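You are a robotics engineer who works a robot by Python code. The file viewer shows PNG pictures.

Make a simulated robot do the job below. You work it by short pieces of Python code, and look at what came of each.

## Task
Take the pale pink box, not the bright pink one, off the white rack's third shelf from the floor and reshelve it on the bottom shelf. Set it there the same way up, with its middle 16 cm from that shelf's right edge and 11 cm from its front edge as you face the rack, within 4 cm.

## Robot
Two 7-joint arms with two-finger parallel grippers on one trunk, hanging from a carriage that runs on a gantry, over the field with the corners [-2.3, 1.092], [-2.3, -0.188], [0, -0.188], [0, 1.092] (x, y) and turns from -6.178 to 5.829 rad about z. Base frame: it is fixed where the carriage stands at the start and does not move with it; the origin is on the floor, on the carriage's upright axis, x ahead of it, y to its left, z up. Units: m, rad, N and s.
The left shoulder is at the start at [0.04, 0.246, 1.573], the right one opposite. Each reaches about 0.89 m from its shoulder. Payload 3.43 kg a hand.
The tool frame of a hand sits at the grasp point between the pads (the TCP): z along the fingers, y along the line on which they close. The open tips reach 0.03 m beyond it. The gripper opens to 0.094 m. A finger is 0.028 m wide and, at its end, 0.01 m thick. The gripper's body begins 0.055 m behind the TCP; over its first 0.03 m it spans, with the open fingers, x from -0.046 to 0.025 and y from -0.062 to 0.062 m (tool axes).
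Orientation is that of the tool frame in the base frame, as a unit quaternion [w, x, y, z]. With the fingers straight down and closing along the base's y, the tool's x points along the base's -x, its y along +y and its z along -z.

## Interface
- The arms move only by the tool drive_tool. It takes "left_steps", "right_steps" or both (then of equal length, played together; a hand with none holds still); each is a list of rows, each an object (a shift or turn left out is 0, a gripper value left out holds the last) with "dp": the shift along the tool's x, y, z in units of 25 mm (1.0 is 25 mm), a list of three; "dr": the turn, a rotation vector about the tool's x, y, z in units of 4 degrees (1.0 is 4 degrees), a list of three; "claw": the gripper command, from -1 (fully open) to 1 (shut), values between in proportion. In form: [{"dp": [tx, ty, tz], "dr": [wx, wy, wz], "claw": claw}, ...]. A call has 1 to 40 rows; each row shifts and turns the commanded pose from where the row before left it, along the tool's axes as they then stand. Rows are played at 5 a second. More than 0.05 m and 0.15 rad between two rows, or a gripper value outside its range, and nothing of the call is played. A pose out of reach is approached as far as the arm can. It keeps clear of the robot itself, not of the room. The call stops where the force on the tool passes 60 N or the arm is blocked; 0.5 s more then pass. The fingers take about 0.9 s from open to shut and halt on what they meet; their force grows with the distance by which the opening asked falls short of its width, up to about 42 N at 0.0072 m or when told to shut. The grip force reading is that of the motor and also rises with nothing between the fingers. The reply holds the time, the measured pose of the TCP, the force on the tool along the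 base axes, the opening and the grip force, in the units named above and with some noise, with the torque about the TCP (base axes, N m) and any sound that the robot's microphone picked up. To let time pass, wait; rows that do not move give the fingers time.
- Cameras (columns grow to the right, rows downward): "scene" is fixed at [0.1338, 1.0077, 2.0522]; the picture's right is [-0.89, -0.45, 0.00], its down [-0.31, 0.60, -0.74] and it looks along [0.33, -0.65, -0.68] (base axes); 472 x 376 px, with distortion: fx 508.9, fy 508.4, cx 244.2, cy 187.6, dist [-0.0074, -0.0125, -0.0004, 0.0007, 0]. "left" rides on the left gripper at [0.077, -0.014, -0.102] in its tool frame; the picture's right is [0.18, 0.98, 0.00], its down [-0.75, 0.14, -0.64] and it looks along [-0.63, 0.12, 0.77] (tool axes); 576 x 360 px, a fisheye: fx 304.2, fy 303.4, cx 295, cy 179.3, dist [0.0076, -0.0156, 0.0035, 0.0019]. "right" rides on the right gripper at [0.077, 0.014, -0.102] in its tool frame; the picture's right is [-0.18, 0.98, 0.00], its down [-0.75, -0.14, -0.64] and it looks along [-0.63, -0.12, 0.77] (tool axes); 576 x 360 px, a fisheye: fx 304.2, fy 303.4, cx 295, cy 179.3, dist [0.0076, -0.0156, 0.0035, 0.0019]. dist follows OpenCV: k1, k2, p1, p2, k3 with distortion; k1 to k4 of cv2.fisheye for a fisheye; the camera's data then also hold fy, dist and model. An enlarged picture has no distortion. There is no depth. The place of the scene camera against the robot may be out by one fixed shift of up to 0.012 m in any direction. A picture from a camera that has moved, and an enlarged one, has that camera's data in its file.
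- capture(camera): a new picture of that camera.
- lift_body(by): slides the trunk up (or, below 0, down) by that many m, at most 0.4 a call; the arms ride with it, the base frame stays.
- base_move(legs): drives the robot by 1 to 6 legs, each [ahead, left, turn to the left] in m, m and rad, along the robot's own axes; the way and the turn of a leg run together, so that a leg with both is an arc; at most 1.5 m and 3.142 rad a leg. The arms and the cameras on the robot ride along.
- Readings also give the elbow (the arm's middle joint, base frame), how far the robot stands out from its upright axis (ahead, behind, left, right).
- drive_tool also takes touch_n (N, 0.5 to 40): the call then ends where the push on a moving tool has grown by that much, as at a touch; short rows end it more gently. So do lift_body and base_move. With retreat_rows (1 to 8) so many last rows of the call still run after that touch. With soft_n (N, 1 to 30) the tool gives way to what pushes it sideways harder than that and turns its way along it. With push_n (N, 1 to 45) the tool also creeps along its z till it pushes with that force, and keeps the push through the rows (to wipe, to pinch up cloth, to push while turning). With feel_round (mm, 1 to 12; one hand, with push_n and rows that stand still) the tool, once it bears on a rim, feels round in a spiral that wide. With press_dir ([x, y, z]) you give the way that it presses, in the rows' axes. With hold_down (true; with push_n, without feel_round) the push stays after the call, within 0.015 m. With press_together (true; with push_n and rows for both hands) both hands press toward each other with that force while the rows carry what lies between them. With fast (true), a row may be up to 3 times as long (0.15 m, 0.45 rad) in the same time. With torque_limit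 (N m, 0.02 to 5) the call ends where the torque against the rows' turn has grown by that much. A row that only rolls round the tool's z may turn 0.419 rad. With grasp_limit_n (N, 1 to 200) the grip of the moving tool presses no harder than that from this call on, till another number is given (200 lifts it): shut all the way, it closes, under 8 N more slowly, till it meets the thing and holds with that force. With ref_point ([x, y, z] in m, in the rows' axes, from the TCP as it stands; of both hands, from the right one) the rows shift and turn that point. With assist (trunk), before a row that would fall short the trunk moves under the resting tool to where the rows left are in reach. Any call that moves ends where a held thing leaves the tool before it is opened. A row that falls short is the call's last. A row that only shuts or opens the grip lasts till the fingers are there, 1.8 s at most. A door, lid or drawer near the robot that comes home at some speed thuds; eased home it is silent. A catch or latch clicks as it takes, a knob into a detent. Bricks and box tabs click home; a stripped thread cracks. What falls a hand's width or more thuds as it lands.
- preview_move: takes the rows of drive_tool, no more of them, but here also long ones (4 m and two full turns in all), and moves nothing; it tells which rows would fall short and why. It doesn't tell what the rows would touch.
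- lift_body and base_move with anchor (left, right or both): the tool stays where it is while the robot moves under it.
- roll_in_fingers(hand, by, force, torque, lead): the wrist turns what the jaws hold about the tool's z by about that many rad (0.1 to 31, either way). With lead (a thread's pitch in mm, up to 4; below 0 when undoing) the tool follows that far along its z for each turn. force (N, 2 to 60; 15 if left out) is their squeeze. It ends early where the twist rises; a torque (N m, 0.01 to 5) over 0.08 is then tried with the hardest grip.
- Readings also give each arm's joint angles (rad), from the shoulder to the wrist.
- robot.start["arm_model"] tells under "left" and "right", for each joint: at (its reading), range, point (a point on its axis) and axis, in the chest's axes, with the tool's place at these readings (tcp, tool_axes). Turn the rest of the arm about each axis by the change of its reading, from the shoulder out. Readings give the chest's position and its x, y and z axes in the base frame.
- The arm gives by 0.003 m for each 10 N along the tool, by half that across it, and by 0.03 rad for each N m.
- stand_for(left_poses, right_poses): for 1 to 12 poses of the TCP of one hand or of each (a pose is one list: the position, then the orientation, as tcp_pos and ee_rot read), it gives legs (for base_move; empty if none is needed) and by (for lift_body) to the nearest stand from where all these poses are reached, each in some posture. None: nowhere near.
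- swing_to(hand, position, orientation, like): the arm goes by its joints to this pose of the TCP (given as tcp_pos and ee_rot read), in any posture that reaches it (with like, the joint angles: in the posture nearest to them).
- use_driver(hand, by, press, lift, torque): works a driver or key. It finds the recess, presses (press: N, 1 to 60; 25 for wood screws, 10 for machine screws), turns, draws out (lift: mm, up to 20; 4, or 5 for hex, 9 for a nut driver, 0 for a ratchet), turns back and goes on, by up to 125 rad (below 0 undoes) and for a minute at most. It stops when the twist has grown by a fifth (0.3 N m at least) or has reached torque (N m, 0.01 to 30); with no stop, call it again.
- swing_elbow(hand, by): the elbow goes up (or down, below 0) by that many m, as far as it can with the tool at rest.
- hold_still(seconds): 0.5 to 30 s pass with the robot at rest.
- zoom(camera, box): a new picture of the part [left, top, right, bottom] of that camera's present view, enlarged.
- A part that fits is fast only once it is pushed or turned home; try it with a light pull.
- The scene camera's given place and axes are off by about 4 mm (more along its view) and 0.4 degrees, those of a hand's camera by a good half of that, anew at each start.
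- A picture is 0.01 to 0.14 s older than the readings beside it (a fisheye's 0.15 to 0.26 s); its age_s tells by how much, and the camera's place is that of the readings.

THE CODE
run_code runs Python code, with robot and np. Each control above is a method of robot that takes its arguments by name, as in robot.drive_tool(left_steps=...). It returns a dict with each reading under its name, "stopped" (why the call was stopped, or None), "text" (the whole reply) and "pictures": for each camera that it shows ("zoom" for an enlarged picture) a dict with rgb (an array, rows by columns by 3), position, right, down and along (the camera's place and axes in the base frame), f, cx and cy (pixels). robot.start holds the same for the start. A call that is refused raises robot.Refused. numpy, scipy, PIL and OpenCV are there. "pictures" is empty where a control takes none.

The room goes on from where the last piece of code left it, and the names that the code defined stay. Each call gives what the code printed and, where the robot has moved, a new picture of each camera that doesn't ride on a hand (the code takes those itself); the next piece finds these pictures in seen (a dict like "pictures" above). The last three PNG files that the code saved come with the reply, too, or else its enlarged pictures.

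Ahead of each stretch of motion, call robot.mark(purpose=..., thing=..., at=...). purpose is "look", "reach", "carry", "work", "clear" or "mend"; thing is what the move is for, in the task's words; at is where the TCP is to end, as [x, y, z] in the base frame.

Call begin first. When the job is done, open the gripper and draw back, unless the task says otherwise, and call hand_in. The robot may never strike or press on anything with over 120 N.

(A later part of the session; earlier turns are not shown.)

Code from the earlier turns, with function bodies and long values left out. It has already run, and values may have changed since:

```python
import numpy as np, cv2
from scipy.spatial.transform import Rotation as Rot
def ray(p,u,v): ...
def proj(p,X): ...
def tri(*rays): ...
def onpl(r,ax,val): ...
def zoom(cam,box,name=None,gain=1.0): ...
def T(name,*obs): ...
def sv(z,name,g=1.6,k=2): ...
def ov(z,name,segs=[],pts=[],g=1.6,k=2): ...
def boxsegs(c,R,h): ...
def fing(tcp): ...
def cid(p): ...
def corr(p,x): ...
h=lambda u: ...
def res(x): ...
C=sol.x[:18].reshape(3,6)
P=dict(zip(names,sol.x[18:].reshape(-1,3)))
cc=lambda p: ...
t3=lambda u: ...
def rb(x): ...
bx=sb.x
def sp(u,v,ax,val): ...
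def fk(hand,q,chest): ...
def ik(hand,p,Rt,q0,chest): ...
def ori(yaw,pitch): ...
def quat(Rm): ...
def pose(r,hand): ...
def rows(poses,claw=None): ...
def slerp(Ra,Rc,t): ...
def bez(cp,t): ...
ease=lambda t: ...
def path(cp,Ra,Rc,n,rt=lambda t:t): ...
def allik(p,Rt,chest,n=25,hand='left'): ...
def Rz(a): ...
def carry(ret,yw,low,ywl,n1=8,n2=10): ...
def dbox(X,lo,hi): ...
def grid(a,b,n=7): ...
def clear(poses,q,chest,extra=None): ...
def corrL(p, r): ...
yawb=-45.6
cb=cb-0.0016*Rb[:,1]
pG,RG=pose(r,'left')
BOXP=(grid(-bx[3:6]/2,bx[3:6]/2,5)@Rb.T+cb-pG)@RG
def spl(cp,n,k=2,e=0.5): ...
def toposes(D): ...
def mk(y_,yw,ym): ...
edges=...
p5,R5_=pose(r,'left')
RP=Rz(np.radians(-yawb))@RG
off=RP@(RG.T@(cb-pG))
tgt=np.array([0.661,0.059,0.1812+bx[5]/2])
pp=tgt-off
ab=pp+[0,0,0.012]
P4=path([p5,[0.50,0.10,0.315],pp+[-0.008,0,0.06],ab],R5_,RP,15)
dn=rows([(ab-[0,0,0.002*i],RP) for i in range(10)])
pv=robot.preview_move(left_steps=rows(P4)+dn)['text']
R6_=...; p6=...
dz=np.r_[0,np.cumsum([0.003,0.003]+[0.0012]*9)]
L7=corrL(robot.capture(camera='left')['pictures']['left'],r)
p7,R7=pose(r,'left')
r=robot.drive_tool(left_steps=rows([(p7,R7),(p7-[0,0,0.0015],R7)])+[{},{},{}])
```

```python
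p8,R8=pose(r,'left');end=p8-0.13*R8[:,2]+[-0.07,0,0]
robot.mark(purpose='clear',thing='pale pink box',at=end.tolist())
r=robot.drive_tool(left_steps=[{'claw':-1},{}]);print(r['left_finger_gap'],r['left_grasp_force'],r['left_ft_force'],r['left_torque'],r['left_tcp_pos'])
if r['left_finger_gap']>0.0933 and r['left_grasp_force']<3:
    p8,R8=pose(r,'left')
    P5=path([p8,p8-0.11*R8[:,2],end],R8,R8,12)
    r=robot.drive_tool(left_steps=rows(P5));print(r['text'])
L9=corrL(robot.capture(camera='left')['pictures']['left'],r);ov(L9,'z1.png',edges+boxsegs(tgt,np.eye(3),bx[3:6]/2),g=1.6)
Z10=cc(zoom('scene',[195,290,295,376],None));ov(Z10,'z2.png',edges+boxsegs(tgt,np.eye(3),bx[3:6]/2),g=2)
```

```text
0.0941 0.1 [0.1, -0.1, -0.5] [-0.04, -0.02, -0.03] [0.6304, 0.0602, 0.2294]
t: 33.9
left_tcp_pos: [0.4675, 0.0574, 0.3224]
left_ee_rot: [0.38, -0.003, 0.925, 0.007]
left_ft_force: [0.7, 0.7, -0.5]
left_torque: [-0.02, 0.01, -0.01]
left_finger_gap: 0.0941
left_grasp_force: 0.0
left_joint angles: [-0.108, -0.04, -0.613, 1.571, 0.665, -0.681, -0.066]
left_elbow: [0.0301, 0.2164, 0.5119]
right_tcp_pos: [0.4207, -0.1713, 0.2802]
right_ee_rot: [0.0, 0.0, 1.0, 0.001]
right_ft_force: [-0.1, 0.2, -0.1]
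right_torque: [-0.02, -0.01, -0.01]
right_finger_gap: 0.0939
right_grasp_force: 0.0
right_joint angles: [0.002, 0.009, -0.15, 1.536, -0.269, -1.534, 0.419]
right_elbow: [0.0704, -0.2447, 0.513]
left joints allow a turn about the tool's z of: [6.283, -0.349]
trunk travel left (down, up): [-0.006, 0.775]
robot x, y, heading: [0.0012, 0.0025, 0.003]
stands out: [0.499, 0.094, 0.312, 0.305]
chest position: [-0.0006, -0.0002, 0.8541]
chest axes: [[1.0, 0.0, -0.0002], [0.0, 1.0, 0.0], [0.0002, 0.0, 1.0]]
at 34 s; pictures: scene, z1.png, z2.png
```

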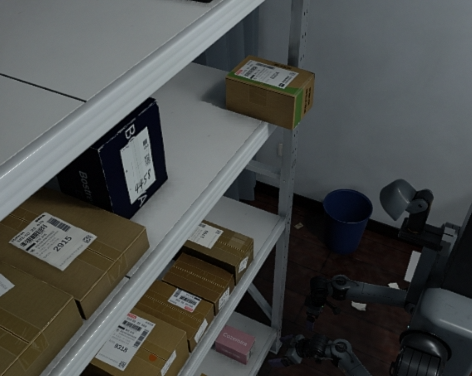

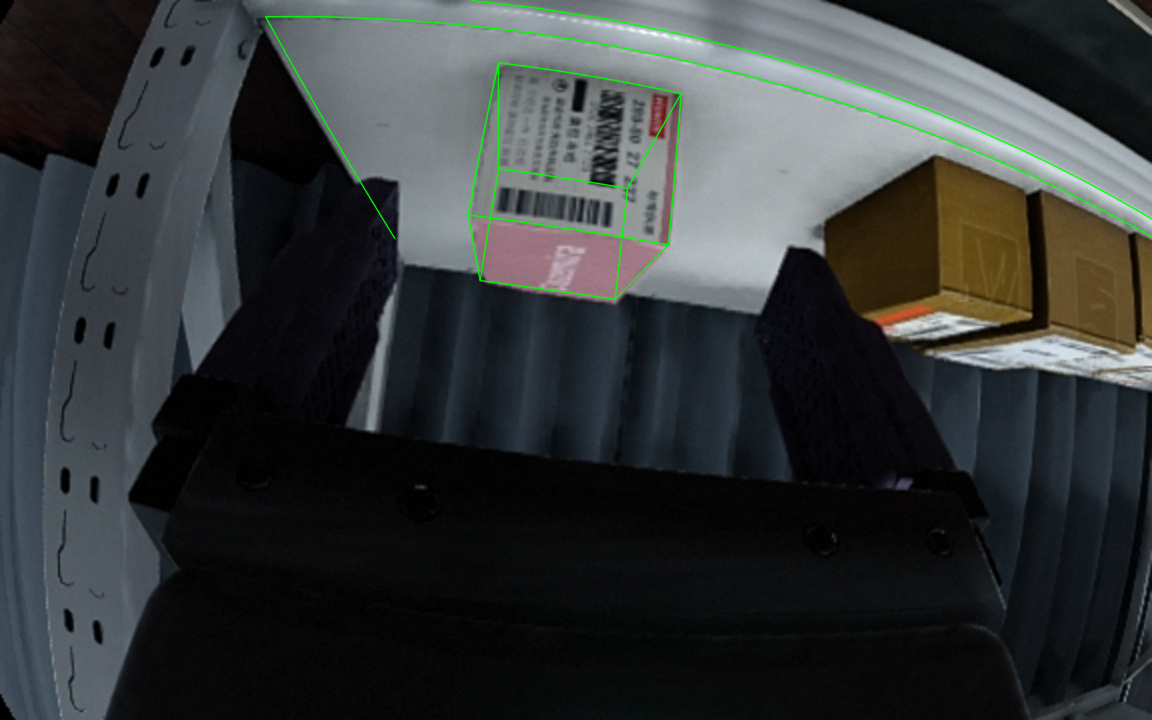

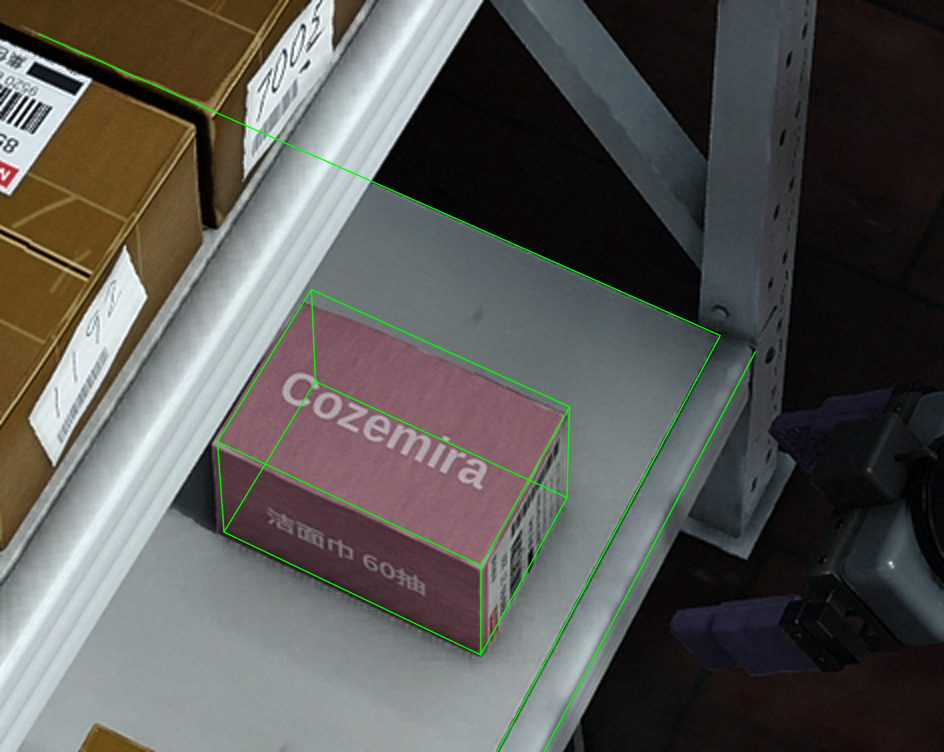

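Request:
hand_in()

```text
Handed in.
```

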